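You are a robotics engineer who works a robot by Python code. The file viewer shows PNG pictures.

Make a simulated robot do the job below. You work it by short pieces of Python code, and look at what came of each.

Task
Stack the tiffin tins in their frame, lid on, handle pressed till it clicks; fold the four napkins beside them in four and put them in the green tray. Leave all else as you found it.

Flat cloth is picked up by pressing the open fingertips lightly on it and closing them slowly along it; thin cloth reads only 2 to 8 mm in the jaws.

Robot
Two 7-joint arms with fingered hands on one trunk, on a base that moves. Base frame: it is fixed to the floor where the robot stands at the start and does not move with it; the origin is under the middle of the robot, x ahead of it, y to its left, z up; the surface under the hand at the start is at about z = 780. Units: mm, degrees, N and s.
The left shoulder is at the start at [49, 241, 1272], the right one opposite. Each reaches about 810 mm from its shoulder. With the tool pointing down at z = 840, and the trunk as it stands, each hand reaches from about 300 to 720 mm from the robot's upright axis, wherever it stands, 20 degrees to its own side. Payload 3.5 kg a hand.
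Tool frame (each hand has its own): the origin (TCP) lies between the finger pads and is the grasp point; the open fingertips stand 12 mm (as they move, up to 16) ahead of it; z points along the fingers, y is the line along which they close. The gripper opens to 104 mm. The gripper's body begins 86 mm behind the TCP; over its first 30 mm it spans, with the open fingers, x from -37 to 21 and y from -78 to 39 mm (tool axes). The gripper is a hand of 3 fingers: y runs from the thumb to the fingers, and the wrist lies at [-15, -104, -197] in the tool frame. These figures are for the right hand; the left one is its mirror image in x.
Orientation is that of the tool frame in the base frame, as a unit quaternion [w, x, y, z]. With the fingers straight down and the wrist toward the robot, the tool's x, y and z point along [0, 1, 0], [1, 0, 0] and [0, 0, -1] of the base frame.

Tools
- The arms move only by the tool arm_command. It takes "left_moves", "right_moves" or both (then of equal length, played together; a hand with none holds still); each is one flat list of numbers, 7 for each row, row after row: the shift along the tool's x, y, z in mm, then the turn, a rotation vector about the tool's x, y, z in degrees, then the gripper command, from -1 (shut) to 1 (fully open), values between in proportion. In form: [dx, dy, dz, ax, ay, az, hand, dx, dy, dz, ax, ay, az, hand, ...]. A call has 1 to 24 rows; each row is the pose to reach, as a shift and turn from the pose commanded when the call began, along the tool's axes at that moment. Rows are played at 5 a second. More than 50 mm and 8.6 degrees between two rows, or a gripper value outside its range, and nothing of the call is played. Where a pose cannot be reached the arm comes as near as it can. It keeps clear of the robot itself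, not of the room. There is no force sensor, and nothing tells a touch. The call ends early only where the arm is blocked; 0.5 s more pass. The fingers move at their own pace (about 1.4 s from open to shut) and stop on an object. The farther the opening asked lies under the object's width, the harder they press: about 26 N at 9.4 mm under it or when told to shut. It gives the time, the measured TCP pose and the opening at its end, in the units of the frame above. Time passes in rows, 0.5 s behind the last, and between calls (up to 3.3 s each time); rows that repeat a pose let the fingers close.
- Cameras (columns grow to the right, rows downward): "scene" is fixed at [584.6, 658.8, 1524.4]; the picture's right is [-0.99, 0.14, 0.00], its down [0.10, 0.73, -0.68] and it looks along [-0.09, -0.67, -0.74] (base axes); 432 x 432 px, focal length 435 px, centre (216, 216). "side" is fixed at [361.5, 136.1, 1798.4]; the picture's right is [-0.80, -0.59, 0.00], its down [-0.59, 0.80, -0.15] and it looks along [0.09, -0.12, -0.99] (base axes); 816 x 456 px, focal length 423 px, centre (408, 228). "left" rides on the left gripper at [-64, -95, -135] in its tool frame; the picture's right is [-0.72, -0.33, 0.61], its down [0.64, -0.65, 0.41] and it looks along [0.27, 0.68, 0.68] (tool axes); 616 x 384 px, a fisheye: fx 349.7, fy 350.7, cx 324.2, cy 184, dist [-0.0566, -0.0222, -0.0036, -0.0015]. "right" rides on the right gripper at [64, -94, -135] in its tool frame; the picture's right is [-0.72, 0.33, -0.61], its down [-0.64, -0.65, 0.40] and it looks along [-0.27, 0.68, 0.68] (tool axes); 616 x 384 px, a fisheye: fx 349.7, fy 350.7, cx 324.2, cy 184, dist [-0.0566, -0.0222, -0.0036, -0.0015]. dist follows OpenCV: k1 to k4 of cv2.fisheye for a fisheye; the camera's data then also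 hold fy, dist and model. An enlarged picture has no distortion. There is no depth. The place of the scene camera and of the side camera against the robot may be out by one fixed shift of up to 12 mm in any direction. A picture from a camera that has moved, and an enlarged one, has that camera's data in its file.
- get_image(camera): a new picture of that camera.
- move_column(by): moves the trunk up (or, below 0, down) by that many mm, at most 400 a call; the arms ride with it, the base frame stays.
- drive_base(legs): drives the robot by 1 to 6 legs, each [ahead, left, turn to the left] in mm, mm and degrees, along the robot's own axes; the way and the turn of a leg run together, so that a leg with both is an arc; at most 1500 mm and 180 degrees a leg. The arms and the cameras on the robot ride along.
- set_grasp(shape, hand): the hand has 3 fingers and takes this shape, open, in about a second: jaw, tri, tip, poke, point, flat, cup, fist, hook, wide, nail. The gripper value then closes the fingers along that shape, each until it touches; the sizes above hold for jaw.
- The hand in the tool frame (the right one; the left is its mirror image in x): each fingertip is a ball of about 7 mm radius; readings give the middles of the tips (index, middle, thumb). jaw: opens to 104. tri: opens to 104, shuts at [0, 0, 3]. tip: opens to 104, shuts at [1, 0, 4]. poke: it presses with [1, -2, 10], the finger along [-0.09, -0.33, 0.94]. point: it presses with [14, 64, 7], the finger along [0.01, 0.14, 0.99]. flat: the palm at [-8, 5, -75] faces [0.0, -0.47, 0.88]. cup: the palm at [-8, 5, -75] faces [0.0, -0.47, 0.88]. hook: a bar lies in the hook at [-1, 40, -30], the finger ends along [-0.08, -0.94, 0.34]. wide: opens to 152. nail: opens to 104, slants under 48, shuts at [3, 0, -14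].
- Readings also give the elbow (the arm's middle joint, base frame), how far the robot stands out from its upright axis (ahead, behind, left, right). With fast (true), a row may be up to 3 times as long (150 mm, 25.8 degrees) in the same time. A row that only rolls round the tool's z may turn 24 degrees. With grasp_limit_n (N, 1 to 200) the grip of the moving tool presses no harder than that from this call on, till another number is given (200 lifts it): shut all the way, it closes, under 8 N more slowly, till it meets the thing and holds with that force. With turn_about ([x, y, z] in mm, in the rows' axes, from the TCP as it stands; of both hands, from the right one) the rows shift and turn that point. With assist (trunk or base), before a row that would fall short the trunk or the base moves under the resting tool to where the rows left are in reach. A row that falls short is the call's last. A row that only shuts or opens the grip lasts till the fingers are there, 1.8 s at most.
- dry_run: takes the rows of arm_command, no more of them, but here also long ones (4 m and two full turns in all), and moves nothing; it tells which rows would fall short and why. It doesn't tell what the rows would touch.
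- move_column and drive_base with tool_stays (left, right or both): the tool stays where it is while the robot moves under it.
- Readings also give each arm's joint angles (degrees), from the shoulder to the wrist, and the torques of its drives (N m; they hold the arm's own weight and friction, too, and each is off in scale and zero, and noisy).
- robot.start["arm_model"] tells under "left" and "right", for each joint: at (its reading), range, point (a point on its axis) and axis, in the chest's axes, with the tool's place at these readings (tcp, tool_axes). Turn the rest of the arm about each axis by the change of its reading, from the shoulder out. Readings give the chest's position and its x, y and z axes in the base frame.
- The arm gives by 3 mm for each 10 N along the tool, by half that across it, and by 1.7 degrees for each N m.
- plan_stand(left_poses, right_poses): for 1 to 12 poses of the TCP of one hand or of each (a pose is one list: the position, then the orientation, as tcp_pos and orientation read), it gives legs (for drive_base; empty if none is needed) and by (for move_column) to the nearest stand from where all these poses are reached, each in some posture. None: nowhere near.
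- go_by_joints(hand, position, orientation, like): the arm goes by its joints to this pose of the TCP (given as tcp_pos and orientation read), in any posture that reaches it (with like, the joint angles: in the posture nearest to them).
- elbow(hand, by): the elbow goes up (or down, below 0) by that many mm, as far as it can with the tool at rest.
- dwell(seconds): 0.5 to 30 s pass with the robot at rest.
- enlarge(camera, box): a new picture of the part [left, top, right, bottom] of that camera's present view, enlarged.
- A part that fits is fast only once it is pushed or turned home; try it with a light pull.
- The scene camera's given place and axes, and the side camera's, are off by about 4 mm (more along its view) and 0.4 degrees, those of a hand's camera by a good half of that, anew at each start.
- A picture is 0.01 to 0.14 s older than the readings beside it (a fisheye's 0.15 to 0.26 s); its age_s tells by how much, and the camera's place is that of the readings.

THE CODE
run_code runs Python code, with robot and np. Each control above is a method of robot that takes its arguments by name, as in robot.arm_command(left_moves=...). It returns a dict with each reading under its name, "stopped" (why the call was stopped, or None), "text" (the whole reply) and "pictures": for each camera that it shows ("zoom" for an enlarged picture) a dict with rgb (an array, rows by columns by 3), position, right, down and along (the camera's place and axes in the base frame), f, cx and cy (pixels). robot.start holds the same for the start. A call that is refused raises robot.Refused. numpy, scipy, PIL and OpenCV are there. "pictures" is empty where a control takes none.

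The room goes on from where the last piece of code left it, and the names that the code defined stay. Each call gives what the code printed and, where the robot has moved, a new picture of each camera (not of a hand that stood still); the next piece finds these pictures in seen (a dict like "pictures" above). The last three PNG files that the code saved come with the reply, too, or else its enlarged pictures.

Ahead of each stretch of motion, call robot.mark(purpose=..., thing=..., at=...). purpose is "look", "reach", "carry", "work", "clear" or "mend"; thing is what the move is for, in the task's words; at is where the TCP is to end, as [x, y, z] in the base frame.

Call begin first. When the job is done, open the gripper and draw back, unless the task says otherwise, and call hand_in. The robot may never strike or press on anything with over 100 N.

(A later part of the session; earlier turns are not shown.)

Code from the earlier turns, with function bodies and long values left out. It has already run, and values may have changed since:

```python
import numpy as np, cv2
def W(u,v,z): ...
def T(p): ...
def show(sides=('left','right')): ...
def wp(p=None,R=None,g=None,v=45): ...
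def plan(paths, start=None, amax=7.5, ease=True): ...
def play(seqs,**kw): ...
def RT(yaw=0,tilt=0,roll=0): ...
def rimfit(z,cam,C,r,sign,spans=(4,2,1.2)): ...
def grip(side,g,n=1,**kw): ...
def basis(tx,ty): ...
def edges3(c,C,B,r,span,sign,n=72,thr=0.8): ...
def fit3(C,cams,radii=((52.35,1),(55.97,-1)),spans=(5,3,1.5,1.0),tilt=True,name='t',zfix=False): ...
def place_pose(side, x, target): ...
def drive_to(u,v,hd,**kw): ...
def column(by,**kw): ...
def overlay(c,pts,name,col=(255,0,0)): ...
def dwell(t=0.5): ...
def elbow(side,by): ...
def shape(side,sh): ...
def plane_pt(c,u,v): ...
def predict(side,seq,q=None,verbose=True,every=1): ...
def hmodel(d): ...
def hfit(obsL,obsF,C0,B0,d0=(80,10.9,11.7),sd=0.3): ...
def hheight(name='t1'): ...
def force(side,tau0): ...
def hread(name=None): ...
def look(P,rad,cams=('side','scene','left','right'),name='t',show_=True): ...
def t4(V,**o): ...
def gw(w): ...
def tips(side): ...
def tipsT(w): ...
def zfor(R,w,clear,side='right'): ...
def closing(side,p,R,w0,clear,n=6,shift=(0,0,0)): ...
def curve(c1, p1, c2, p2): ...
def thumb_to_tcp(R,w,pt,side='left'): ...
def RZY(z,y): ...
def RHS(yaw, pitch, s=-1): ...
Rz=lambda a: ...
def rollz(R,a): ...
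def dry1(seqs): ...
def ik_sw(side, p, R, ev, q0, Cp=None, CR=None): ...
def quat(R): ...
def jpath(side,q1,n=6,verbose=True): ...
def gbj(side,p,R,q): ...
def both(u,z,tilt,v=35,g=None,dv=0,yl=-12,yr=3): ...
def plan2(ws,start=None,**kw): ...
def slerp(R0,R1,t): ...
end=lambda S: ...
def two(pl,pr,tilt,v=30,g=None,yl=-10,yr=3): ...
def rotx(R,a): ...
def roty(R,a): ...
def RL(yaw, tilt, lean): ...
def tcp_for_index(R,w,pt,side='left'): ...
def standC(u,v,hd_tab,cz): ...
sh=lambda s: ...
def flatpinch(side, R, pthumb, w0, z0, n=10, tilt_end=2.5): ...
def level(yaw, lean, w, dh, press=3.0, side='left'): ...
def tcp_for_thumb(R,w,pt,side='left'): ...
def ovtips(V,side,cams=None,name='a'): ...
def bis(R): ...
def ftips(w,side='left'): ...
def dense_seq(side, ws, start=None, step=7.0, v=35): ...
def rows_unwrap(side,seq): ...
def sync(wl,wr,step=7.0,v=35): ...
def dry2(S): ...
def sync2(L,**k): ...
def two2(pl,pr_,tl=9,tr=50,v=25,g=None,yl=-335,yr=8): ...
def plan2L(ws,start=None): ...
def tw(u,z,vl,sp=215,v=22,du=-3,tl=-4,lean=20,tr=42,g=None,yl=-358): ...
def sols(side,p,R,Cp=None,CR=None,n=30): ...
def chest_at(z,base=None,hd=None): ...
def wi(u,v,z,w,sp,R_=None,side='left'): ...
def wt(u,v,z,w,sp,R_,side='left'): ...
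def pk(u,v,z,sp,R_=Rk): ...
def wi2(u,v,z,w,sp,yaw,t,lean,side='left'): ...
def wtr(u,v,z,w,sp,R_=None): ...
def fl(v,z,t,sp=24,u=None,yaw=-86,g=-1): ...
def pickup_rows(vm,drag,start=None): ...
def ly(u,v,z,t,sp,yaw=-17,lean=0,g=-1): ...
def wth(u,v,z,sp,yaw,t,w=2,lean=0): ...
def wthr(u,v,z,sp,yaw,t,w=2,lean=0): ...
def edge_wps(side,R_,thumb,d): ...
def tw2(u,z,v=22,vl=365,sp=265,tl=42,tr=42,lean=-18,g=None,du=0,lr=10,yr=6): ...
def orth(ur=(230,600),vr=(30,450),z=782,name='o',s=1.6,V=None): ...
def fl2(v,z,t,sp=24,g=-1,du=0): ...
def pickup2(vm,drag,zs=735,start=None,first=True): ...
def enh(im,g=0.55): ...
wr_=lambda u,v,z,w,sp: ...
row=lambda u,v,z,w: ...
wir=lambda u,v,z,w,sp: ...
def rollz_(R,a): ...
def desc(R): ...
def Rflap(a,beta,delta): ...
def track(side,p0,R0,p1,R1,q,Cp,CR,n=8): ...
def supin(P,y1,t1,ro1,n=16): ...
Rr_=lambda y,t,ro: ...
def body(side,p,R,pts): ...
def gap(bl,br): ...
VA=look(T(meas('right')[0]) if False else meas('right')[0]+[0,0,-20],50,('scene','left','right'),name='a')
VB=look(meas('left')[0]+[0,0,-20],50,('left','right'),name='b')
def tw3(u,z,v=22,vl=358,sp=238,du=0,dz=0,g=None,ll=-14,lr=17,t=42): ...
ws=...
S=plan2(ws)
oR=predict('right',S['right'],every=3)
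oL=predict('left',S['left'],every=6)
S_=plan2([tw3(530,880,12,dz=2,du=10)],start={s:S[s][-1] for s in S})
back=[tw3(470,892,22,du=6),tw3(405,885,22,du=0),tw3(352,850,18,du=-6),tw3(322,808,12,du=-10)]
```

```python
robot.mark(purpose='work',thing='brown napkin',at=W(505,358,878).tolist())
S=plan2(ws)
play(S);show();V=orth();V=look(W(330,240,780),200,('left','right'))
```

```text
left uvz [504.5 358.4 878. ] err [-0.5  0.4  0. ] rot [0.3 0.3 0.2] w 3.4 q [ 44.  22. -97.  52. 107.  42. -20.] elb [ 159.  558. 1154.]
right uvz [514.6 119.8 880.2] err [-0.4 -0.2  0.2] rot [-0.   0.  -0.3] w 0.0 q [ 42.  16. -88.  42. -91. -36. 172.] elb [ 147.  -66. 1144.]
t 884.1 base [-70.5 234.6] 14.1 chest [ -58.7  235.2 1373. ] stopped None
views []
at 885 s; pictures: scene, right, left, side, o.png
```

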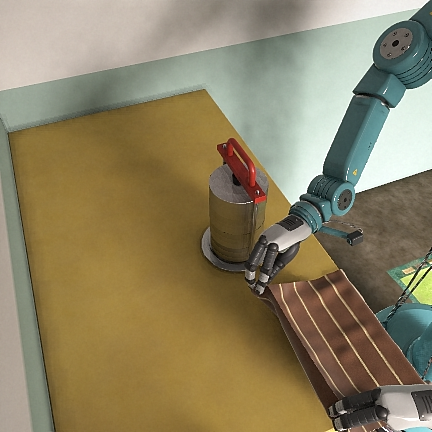

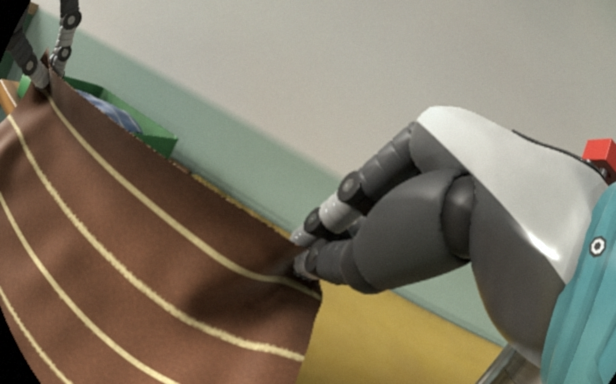

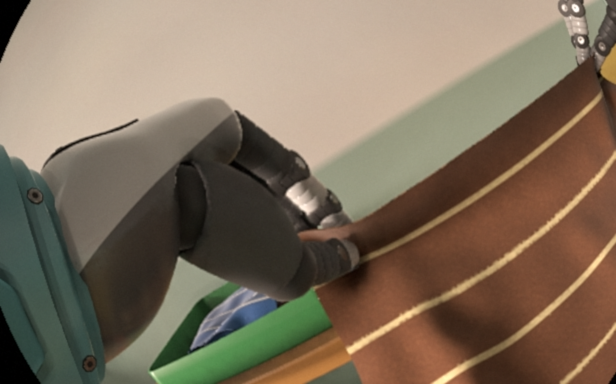

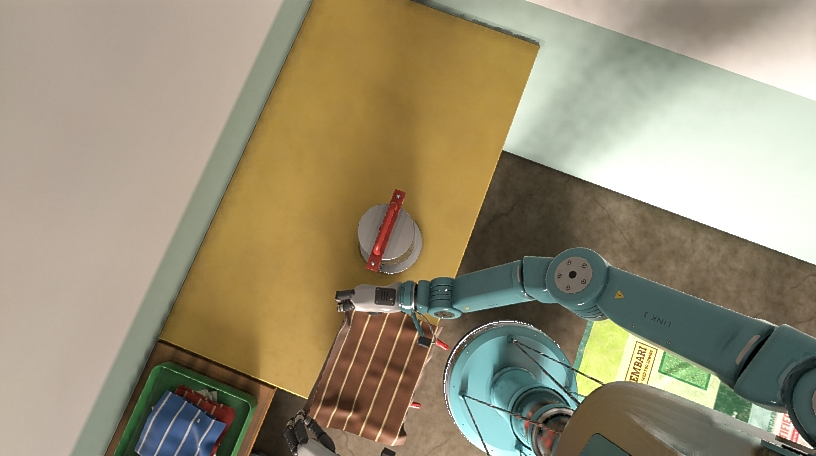

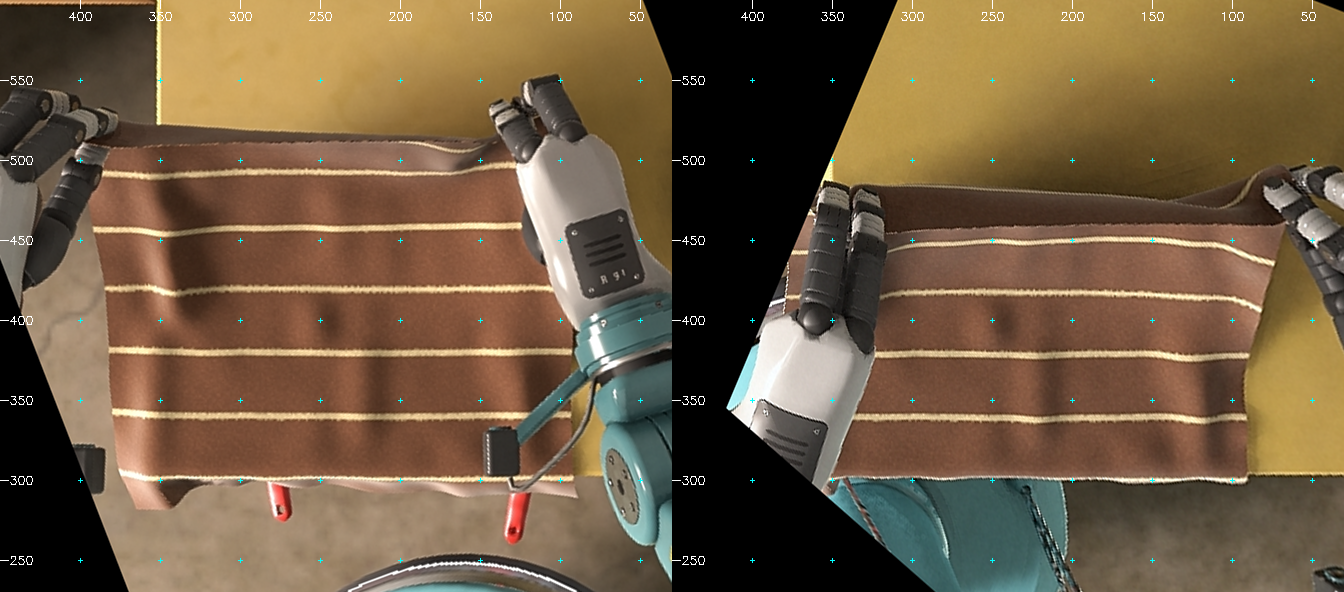

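```python
S=plan2([tw3(529,878,7,dz=2,du=10,lr=12)])
o=predict('right',S['right'][-1:])
if dry2(S):
    play(S);show();V=orth()
```

```text
r 0 [539. 120. 880.] e 0.0 mg 2 elb [ 157.  -35. 1147.] wr [341.  43. 951.] frame 75 [ 43.  10. -86.  33. -90. -34. 170.]
5 every row is in reach
left uvz [528.6 358.1 877.6] err [-0.4  0.1 -0.4] rot [0.1 0.3 0. ] w 3.4 q [ 45.  17. -97.  42. 102.  40. -12.] elb [ 169.  534. 1155.]
right uvz [539.  119.7 879.9] err [ 0.  -0.3 -0.1] rot [ 0.1 -0.2  0.2] w 0.0 q [ 43.  10. -87.  33. -90. -34. 170.] elb [ 157.  -34. 1147.]
t 886.0 base [-70.5 234.6] 14.1 chest [ -58.4  235.1 1373. ] stopped None
at 886 s; pictures: scene, right, left, side, o.png
```

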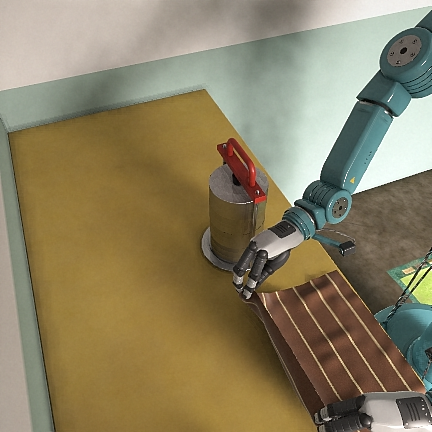

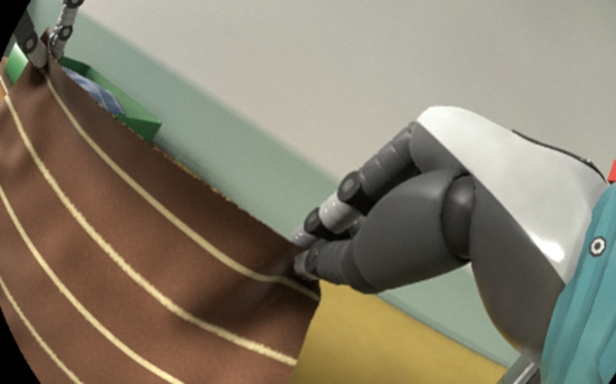

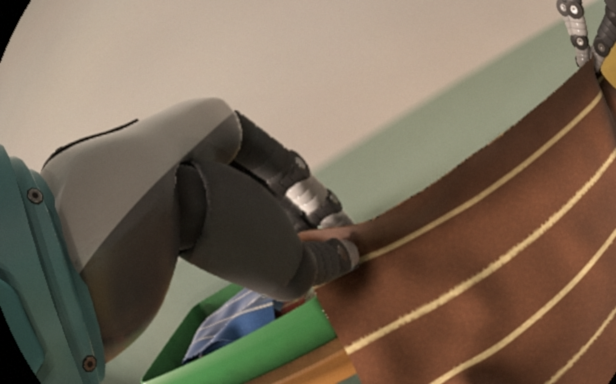

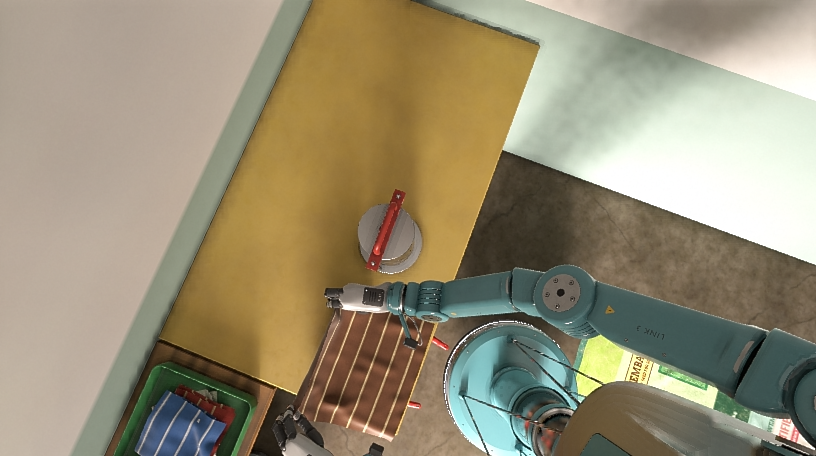

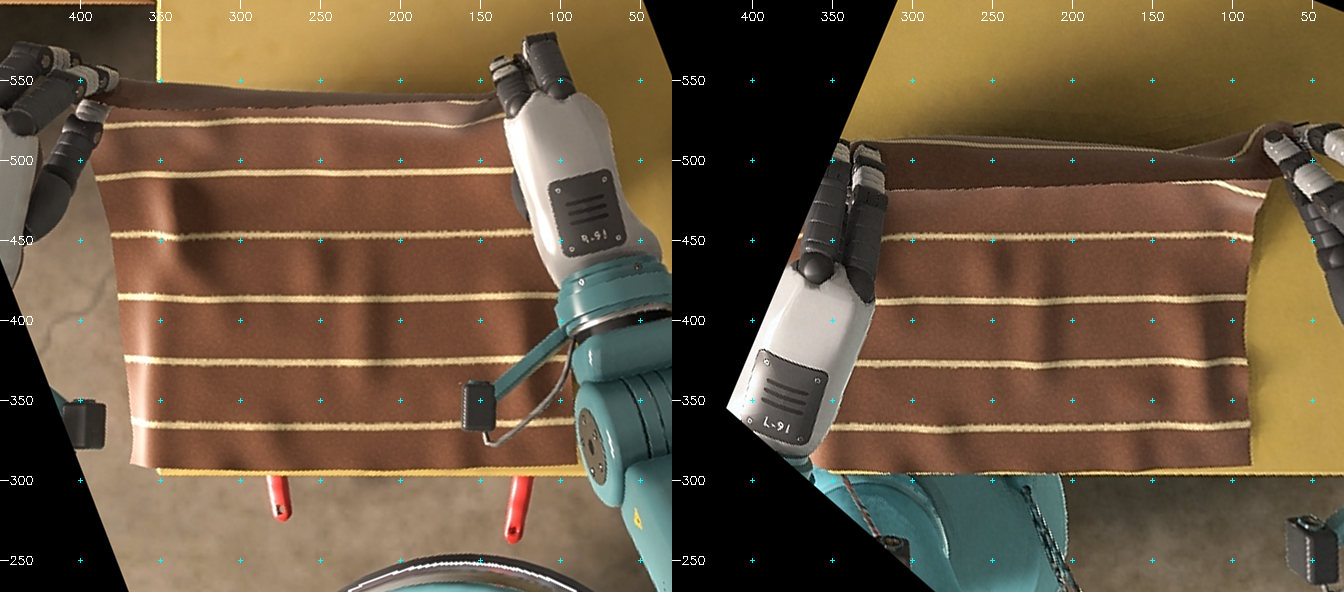

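```python
robot.mark(purpose='work',thing='brown napkin',at=W(326,357,806).tolist())
k=dict(vl=357,sp=240,lr=12)
S=plan2([tw3(480,890,22,du=6,dz=6,**k),tw3(420,893,22,du=0,dz=8,**k),tw3(369,867,20,du=-4,dz=6,**k),tw3(339,832,16,du=-6,dz=3,**k),tw3(327,806,10,du=-7,**k)])
o=predict('right',S['right'],every=5)
if dry2(S):
    play(S);show();V=orth()
```

```text
r 0 [527. 119. 885.] e 0.0 mg 12 elb [ 146.  -59. 1142.] wr [329.  42. 956.] frame 80 [ 41.  15. -82.  43. -87. -33. 160.]
r 5 [420. 117. 901.] e 0.0 mg 39 elb [  79. -141. 1131.] wr [222.  40. 972.] frame 116 [ 28.  31. -78.  80. -72. -42. 133.]
r 10 [344. 117. 852.] e 0.0 mg 32 elb [  44. -137. 1114.] wr [147.  40. 923.] frame 158 [ 20.  31. -82.  77. -82. -51. 140.]
r 15 [320. 117. 806.] e 0.0 mg 21 elb [  37. -108. 1099.] wr [122.  40. 877.] frame 174 [ 18.  25. -86.  63. -89. -55. 151.]
16 every row is in reach
left uvz [326.7 357.1 806. ] err [-0.3  0.1  0. ] rot [ 0.  -0.2  0.1] w 3.4 q [  26.   26. -102.   63.  102.   64.  -25.] elb [  80.  580. 1112.]
right uvz [319.6 117.5 806. ] err [-0.4  0.5  0. ] rot [-0.  -0.2  0. ] w 0.0 q [ 18.  25. -85.  63. -90. -55. 150.] elb [  35. -107. 1098.]
t 889.9 base [-70.5 234.6] 14.1 chest [ -58.4  235.  1373.1] stopped None
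at 890 s; pictures: scene, right, left, side, o.png
```

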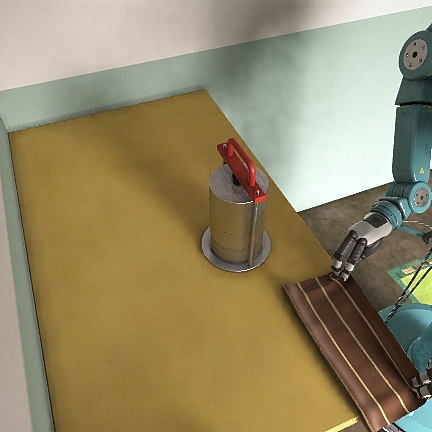

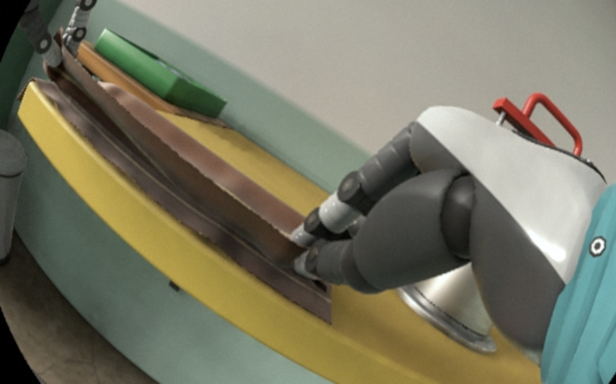

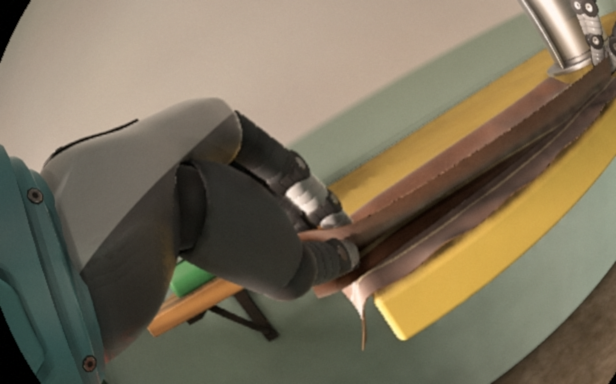

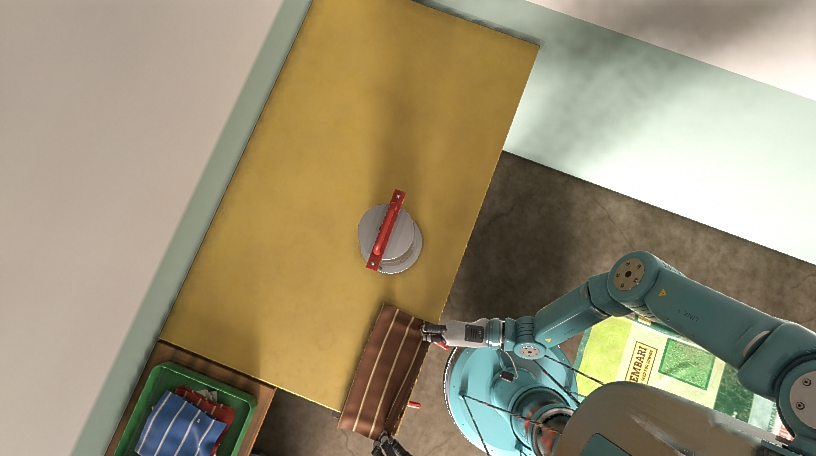

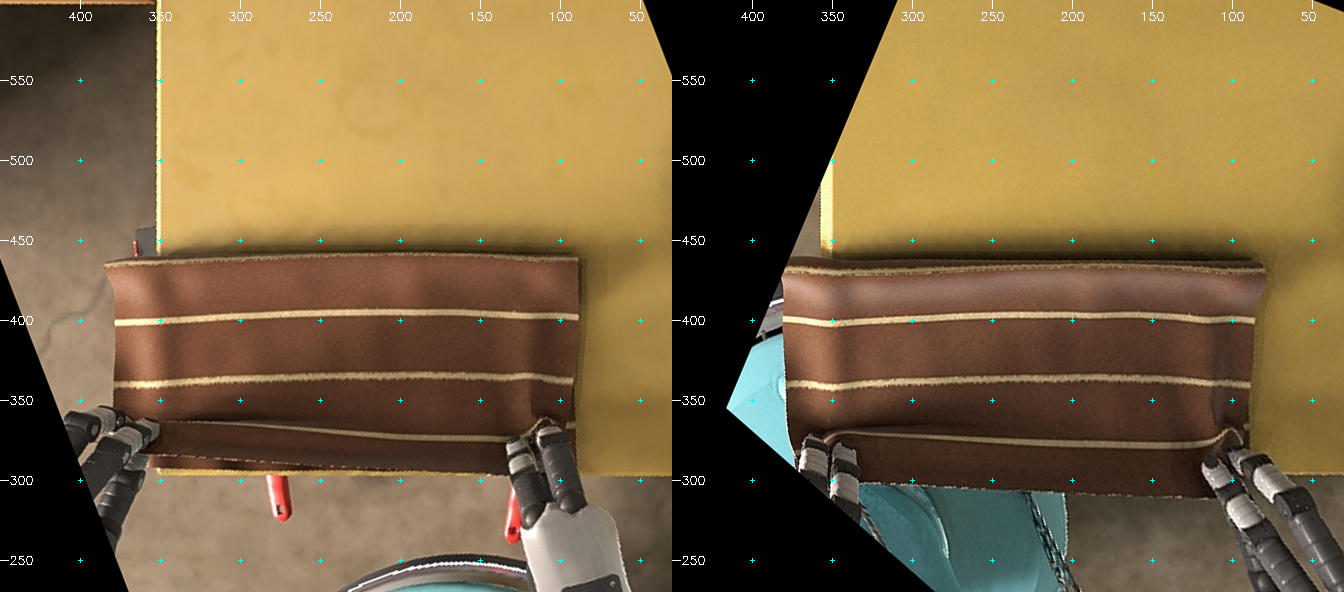

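```python
show()
```

```text
left uvz [326.7 357.1 806. ] err [-0.3  0.1  0. ] rot [ 0.  -0.2  0.1] w 3.4 q [  26.   26. -102.   63.  102.   64.  -25.] elb [  80.  580. 1112.]
right uvz [319.6 117.5 806. ] err [-0.4  0.5  0. ] rot [-0.  -0.2  0. ] w 0.0 q [ 18.  25. -85.  63. -90. -55. 150.] elb [  35. -107. 1098.]
t 889.9 base [-70.5 234.6] 14.1 chest [ -58.4  235.  1373.1] stopped None
at 890 s; pictures: none, as the robot has not moved
```

```python
ws=[tw3(327,808,v=6,vl=357,sp=240,du=-7,g=gw(20),lr=12)]
S1=plan2(ws,ease=False)
for s in S1: S1[s].append(S1[s][-1])
st={s:list(S1[s][-1]) for s in S1}
ws=[tw3(292,828,v=16,vl=357,sp=240,du=-7,g=gw(24),lr=12),
    (wp(W(290,395,880),RL(-35,44,-10),gw(36),35),wp(W(262,85,890),RL(6,42,8),gw(36),35)),
    (wp(W(345,430,945),RT(-84,46),gw(50),40),wp(W(240,0,1025),RL(6,42,0),gw(50),40))]
S2=plan2(ws,start=st)
S={s:S1[s]+S2[s] for s in S1}
print(dry2(S))
```

```text
16 every row is in reach
True
at 890 s; pictures: scene, side
```

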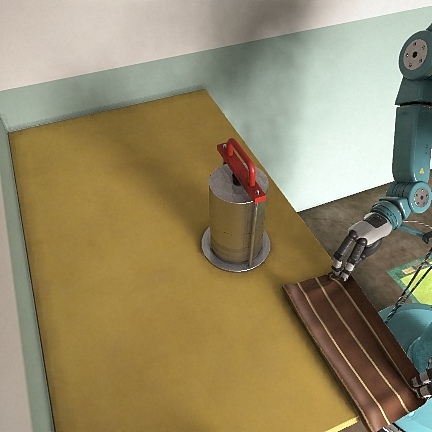

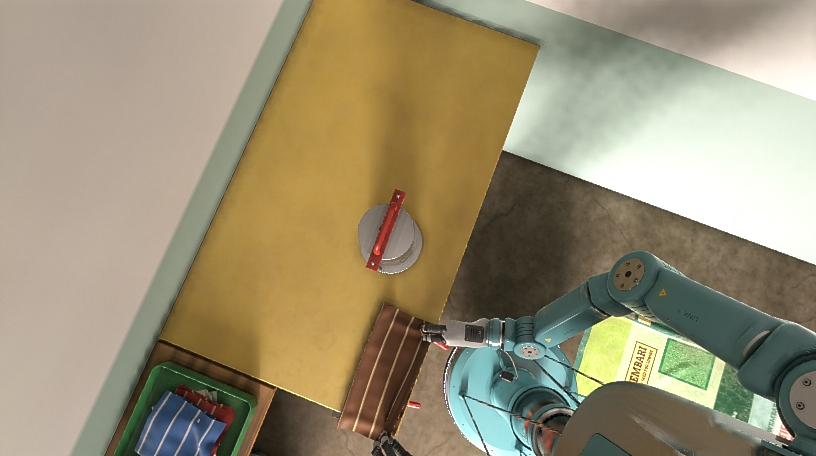

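```python
pr=predict('right',S['right'],every=4)
print(min(p[4] for p in pr))
if min(p[4] for p in pr)>75:
    robot.mark(purpose='clear',thing='brown napkin',at=list(W(345,430,945)))
    play(S);show()
    V=orth((250,520),(40,420),782,s=2.2)
```

```text
r 0 [320. 117. 807.] e 0.0 mg 22 elb [  35. -109. 1098.] wr [122.  40. 878.] frame 174 [ 18.  25. -85.  64. -89. -55. 150.]
r 4 [299. 117. 818.] e 0.0 mg 26 elb [  22. -125. 1101.] wr [101.  40. 889.] frame 190 [ 15.  28. -84.  71. -88. -56. 146.]
r 8 [265.  93. 877.] e 0.0 mg 42 elb [  -5. -179. 1127.] wr [ 65.  26. 950.] frame 201 [ 11.  40. -82.  94. -81. -59. 130.]
r 12 [248.  42. 961.] e 0.0 mg 26 elb [ -22. -239. 1180.] wr [  43.   -7. 1036.] frame 191 [  8.  55. -80. 118. -74. -65. 116.]
r 15 [ 240.    0. 1025.] e 0.0 mg 11 elb [ -29. -275. 1235.] wr [  33.  -37. 1102.] frame 187 [  7.  68. -78. 133. -69. -69. 110.]
174.04519233231417
left uvz [345.  430.7 945.4] err [-0.   0.7  0.4] rot [-0.   0.2  0.2] w 49.7 q [  62.   40. -126.   51.   29.   76.   33.] elb [ 175.  646. 1235.]
right uvz [ 240.1    0.1 1025. ] err [0.1 0.1 0. ] rot [-0.2 -0.1  0.1] w 48.8 q [  7.  68. -78. 133. -69. -69. 110.] elb [ -29. -275. 1235.]
t 893.9 base [-70.5 234.6] 14.1 chest [ -58.6  235.3 1374.1] stopped None
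at 894 s; pictures: scene, right, left, side, o.png
```

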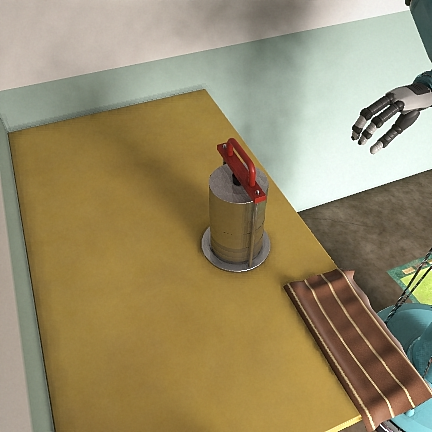

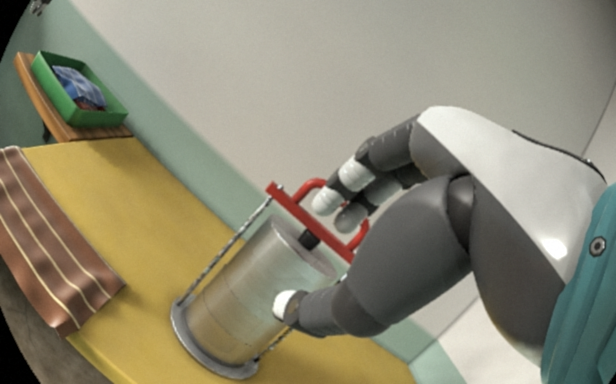

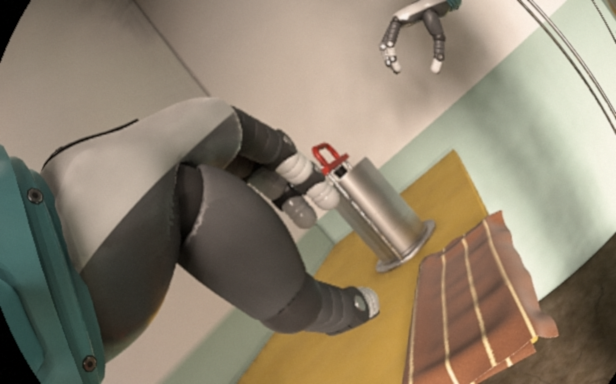

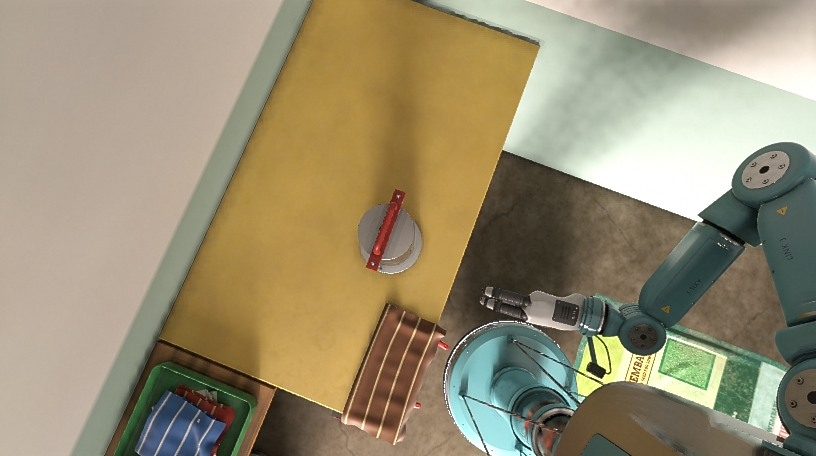

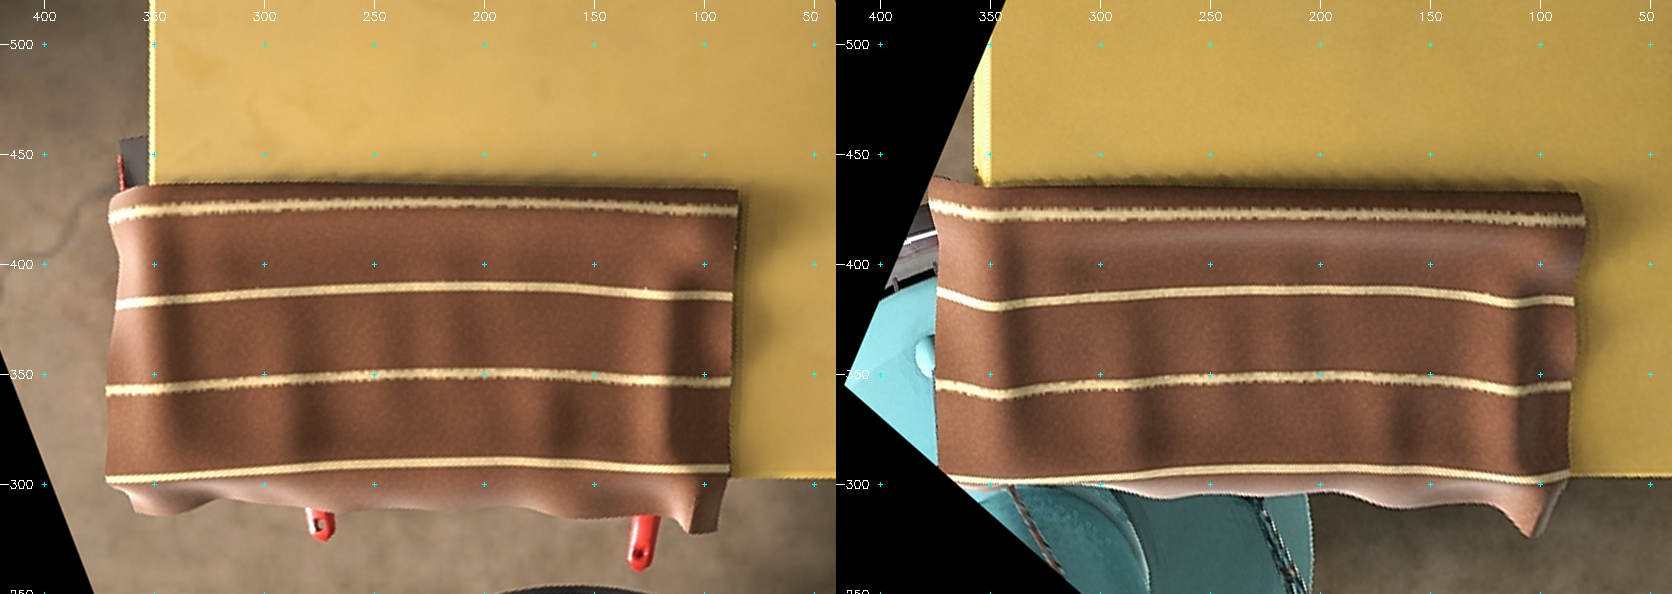

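```python
V1=look(W(320,350,780),70,name='a')
V2=look(W(310,110,780),70,name='b',cams=('right','left','scene'))
```

```text
views ['side', 'scene', 'left']
views ['right', 'left', 'scene']
at 894 s; pictures: a_h.png, b_f.png, b_h.png
```

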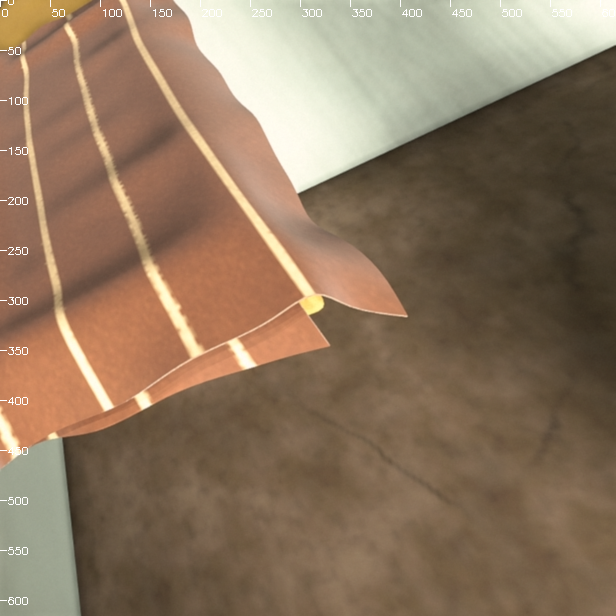

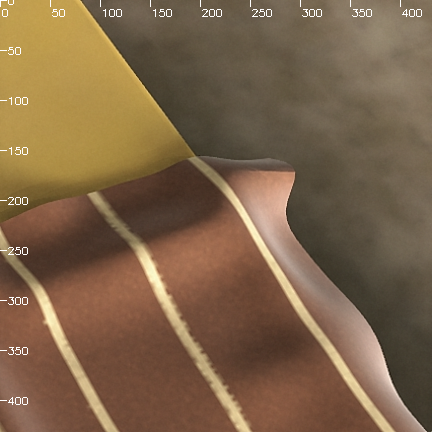

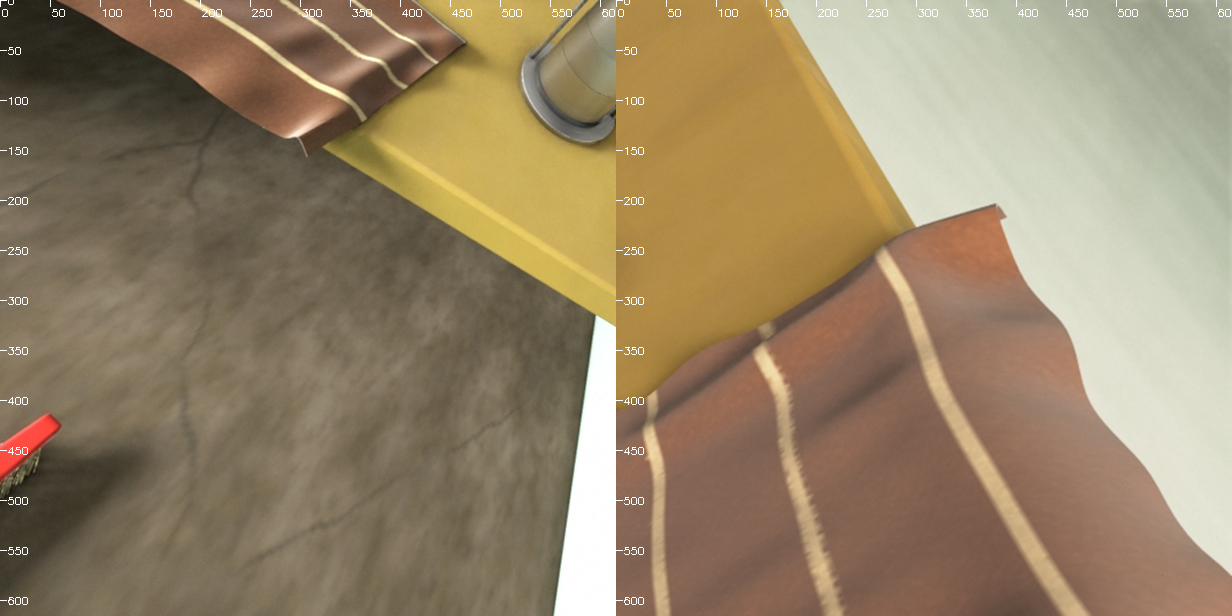

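```python
robot.mark(purpose='reach',thing='brown napkin',at=list(W(345,430,818)))
column(-127);show()
V=look(W(368,370,775),85,name='a')
```

```text
left uvz [344.8 430.3 818.8] err [0. 0. 0.] rot [0. 0. 0.] w 49.7 q [ 46.  48. -84.  60.  -4.  68.  46.] elb [ 139.  677. 1077.]
right uvz [239.7  -0.2 898.6] err [0. 0. 0.] rot [0. 0. 0.] w 48.8 q [-21.  63. -46. 135. -76. -58. 107.] elb [ -78. -264. 1096.]
t 896.0 base [-70.6 234.6] 14.1 chest [ -35.4  234.6 1246.3] stopped None
views ['side', 'scene', 'left', 'right']
at 896 s; pictures: scene, right, left, side, a_f.png, a_h.png
```

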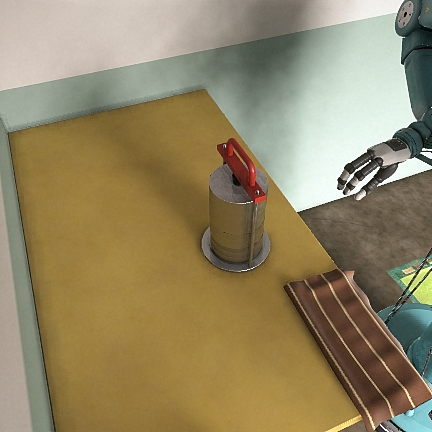

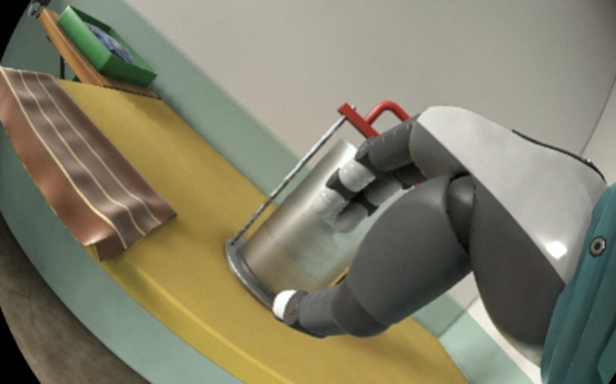

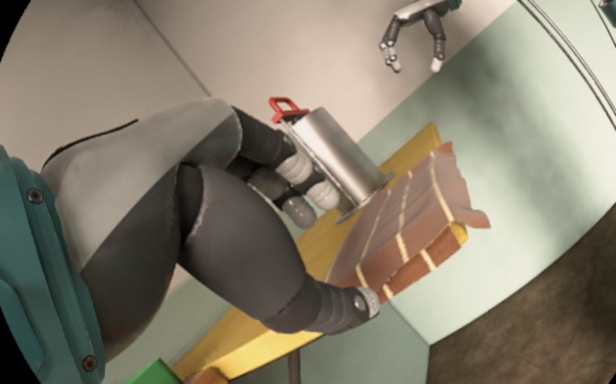

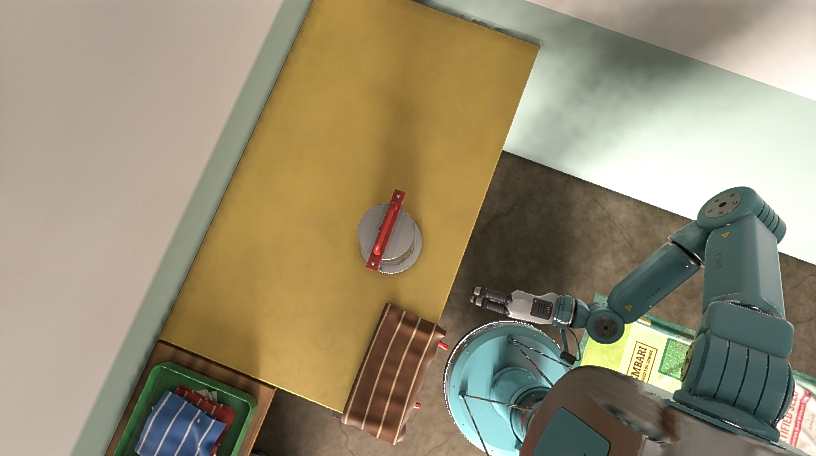

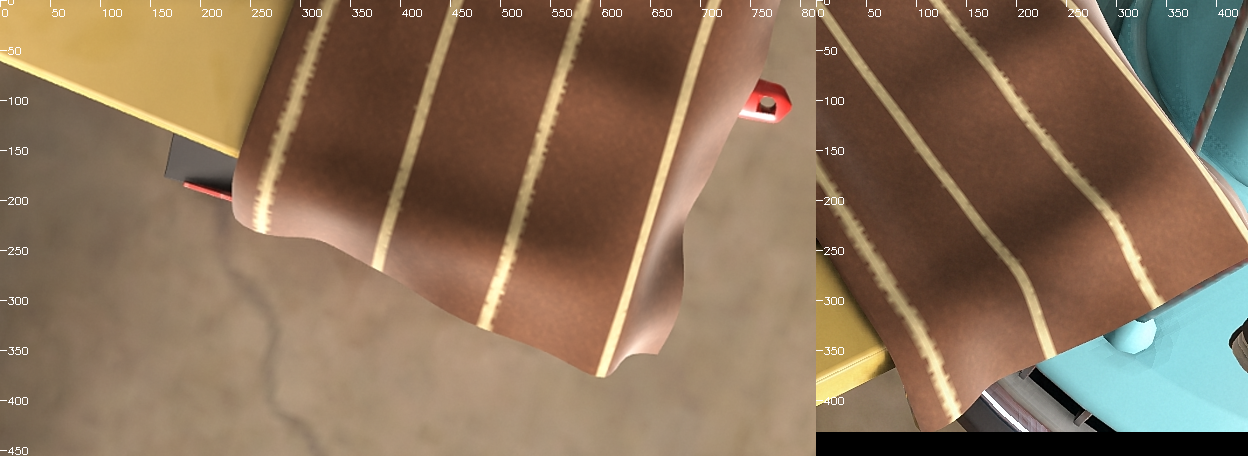

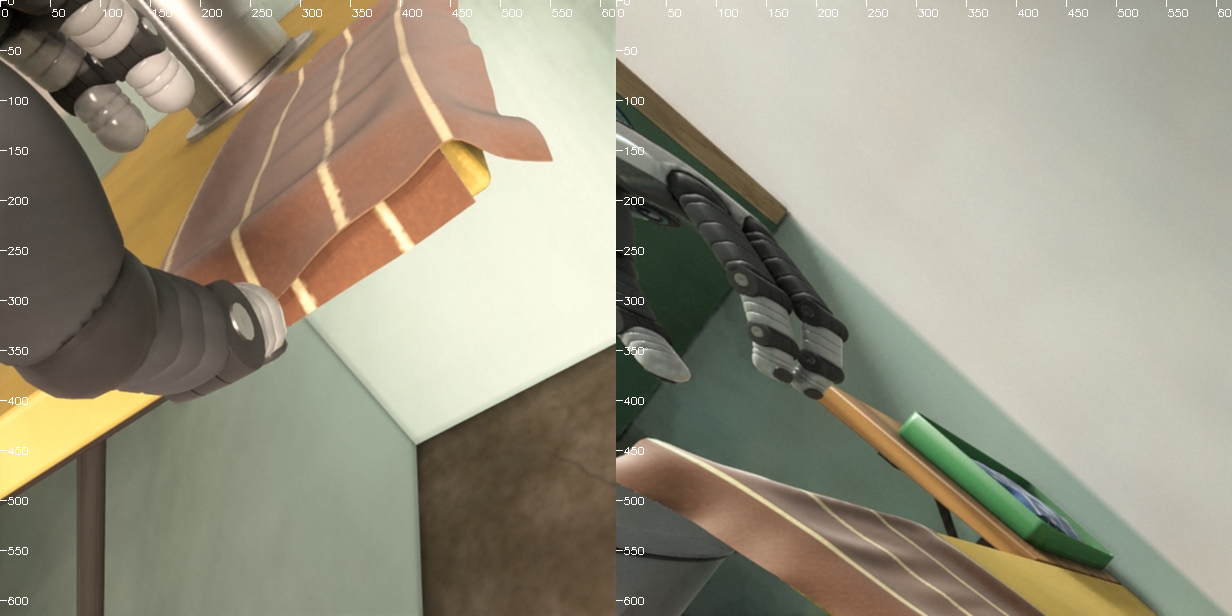

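```python
def ray_(c,px):
    d=c['along']+c['right']*(px[0]-c['cx'])/c['f']+c['down']*(px[1]-c['cy'])/c['f'];return np.array(c['position']),d/np.linalg.norm(d)
def tri_(pairs):
    A=np.zeros((3,3));b=np.zeros(3);rs=[ray_(c,p) for c,p in pairs]
    for o,d in rs: M=np.eye(3)-np.outer(d,d);A+=M;b+=M@o
    x=np.linalg.solve(A,b);return T(x).round(1),[round(float(np.linalg.norm(np.cross(x-o,d))),1) for o,d in rs]
for n,a,b in [('bot corner',(329,346),(474,202)),('bot s1',(250,366),(411,247)),('bot s2',(145,408),(312,311)),('top corner',(407,316),(552,160)),('top s1',(312,294),(447,141)),('top s2',(195,356),(341,223))]:
    print(n,tri_([(V1['left'],a),(V['left'],b)]))
print('top s2',tri_([(V1['left'],(195,356)),(V['left'],(341,223)),(V['side'],(484,328)),(V['scene'],(1158-816,306))]))
print('top s3',tri_([(V1['left'],(108,409)),(V['side'],(378,270)),(V['scene'],(1050-816,356))]))
```

```text
bot corner (array([306.3, 371.7, 757.1]), [0.2, 0.2])
bot s1 (array([332.3, 363.7, 752.5]), [0.6, 0.6])
bot s2 (array([372.5, 364.1, 752.3]), [0.7, 0.7])
top corner (array([282.8, 368.2, 753.9]), [0.2, 0.2])
top s1 (array([299.8, 373.4, 776.7]), [0.3, 0.3])
top s2 (array([340.1, 376.4, 775.2]), [0.8, 0.8])
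top s2 (array([341.1, 374.4, 774. ]), [0.8, 1.1, 0.5, 0.3])
top s3 (array([380.2, 372.7, 765.6]), [0.4, 0.6, 0.8])
at 896 s; pictures: none, as the robot has not moved
```

```python
U2=366
R2f=RT(-86,50)
ws=[wt(U2-4,404,756,62,28,RT(-85,57)),wt(U2,380,736,72,18,RT(-86,62)),wt(U2,358,736,72,12,RT(-86,62)),
    wt(U2,360,745,62,8,RT(-86,60)),wt(U2,366,756,48,8,RT(-86,56)),wt(U2,370,766,34,7,RT(-86,52)),wt(U2,365,773,25,5,R2f)]
S=plan({'left':ws})
for p,R,g in S['left']:
    w=(g+1)*52;print(T(p+ftips(w)@R.T).round().tolist(),round(w))
print(dry2(S))
```

```text
[[349.0, 392.0, 833.0], [365.0, 394.0, 833.0], [350.0, 437.0, 783.0]] 52
[[357.0, 370.0, 824.0], [374.0, 372.0, 824.0], [359.0, 414.0, 764.0]] 59
[[361.0, 353.0, 816.0], [378.0, 355.0, 817.0], [364.0, 396.0, 748.0]] 66
[[363.0, 338.0, 812.0], [380.0, 339.0, 812.0], [366.0, 380.0, 736.0]] 72
[[363.0, 326.0, 812.0], [380.0, 327.0, 812.0], [366.0, 368.0, 736.0]] 72
[[363.0, 317.0, 812.0], [380.0, 318.0, 812.0], [366.0, 358.0, 738.0]] 69
[[363.0, 325.0, 809.0], [380.0, 326.0, 810.0], [366.0, 363.0, 751.0]] 55
[[362.0, 333.0, 806.0], [379.0, 335.0, 806.0], [366.0, 368.0, 760.0]] 43
[[362.0, 339.0, 803.0], [379.0, 340.0, 803.0], [366.0, 368.0, 770.0]] 29
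[[362.0, 338.0, 803.0], [379.0, 340.0, 803.0], [366.0, 365.0, 773.0]] 25
10 left hand would fall short: row 3, 4, 5, 6, 7 (row 3: the arm is stretched; short by 14.0 mm and 3.0 degrees; another posture of the arm reaches the last pose; with assist the robot looks for a place from which the rows are in reach)
False
at 896 s; pictures: scene, side
```

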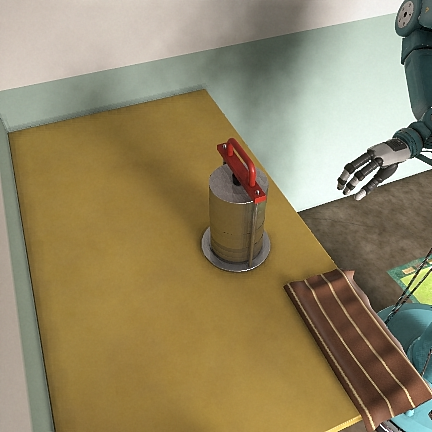

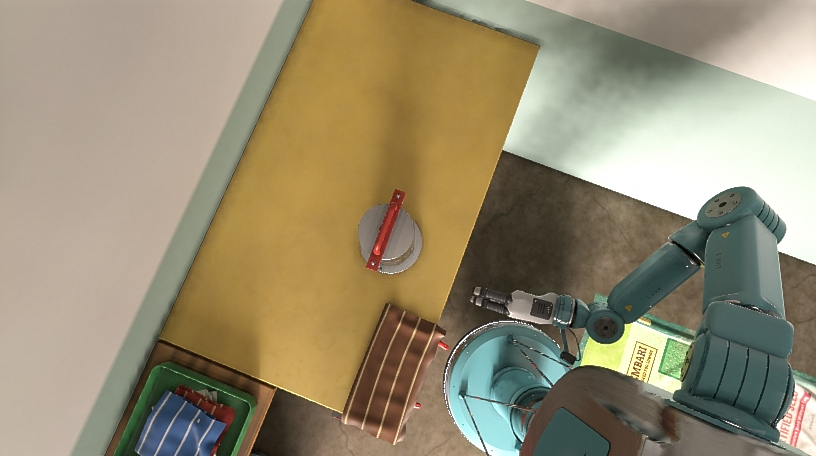

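```python
def entry(y,t):
    return [wt(U2-4,404,756,62,28,RT(y-2,t-4)),wt(U2,380,736,72,18,RT(y,t)),wt(U2,358,736,72,12,RT(y,t)),
    wt(U2,360,745,62,8,RT(y-1,t-1)),wt(U2,366,756,48,8,RT((y-86)/2,(t+50)/2)),wt(U2,370,766,34,7,RT(-84,51)),wt(U2,365,773,25,5,R2f)]
for y,t in[(-78,60),(-74,60),(-70,60),(-80,56),(-76,57)]:
    S=plan({'left':entry(y,t)});print(y,t,end=' ');dry2(S)
```

```text
-78 60 11 left hand would fall short: row 4, 5, 6 (row 4: the arm is stretched; short by 7.0 mm and 1.0 degrees; another posture of the arm reaches the last pose; with assist the robot looks for a place from which the rows are in reach)
-74 60 11 every row is in reach
-70 60 11 every row is in reach
-80 56 11 every row is in reach
-76 57 11 every row is in reach
at 896 s; pictures: scene, side
```

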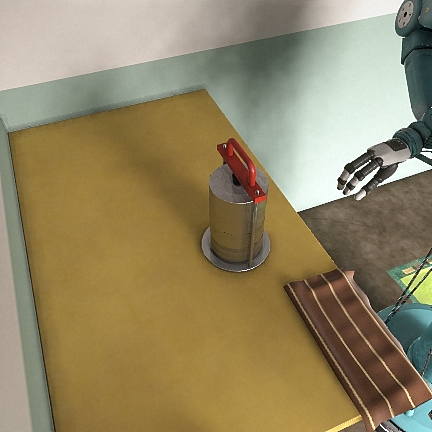

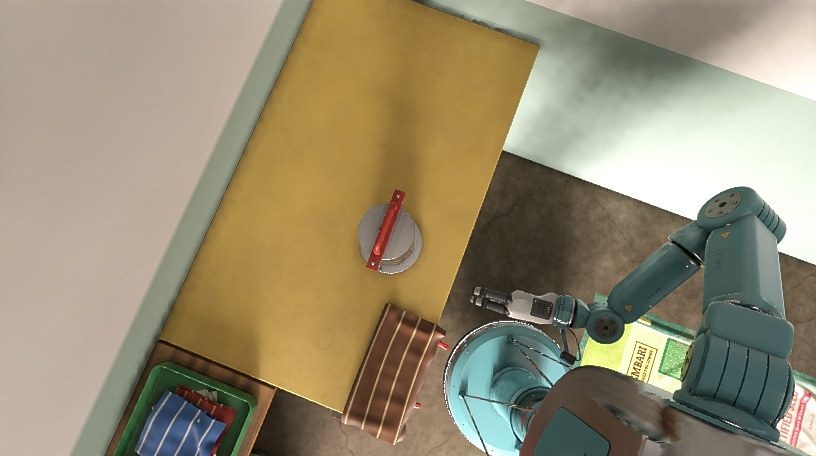

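```python
S=plan({'left':entry(-75,59)})
if dry2(S):
    robot.mark(purpose='reach',thing='brown napkin',at=list(S['left'][-1][0]))
    play(S);show()
    V=look(W(366,368,778),70,name='a')
```

```text
11 every row is in reach
left uvz [365.7 354.3 789.7] err [-1.1  0.2 -0.9] rot [ 0.1 -0.1 -0.2] w 27.2 q [ 46.  30. -84.  41.  -4.  74.  44.] elb [ 172.  599. 1037.]
right uvz [240.1  -0.  897.9] err [ 0.3  0.1 -0.7] rot [0. 0. 0.] w 48.8 q [-21.  63. -46. 135. -76. -58. 107.] elb [ -78. -264. 1096.]
t 898.6 base [-70.5 234.6] 14.1 chest [ -35.1  234.7 1246.2] stopped None
views ['side', 'scene', 'left', 'right']
at 899 s; pictures: scene, left, side, a_f.png, a_h.png
```

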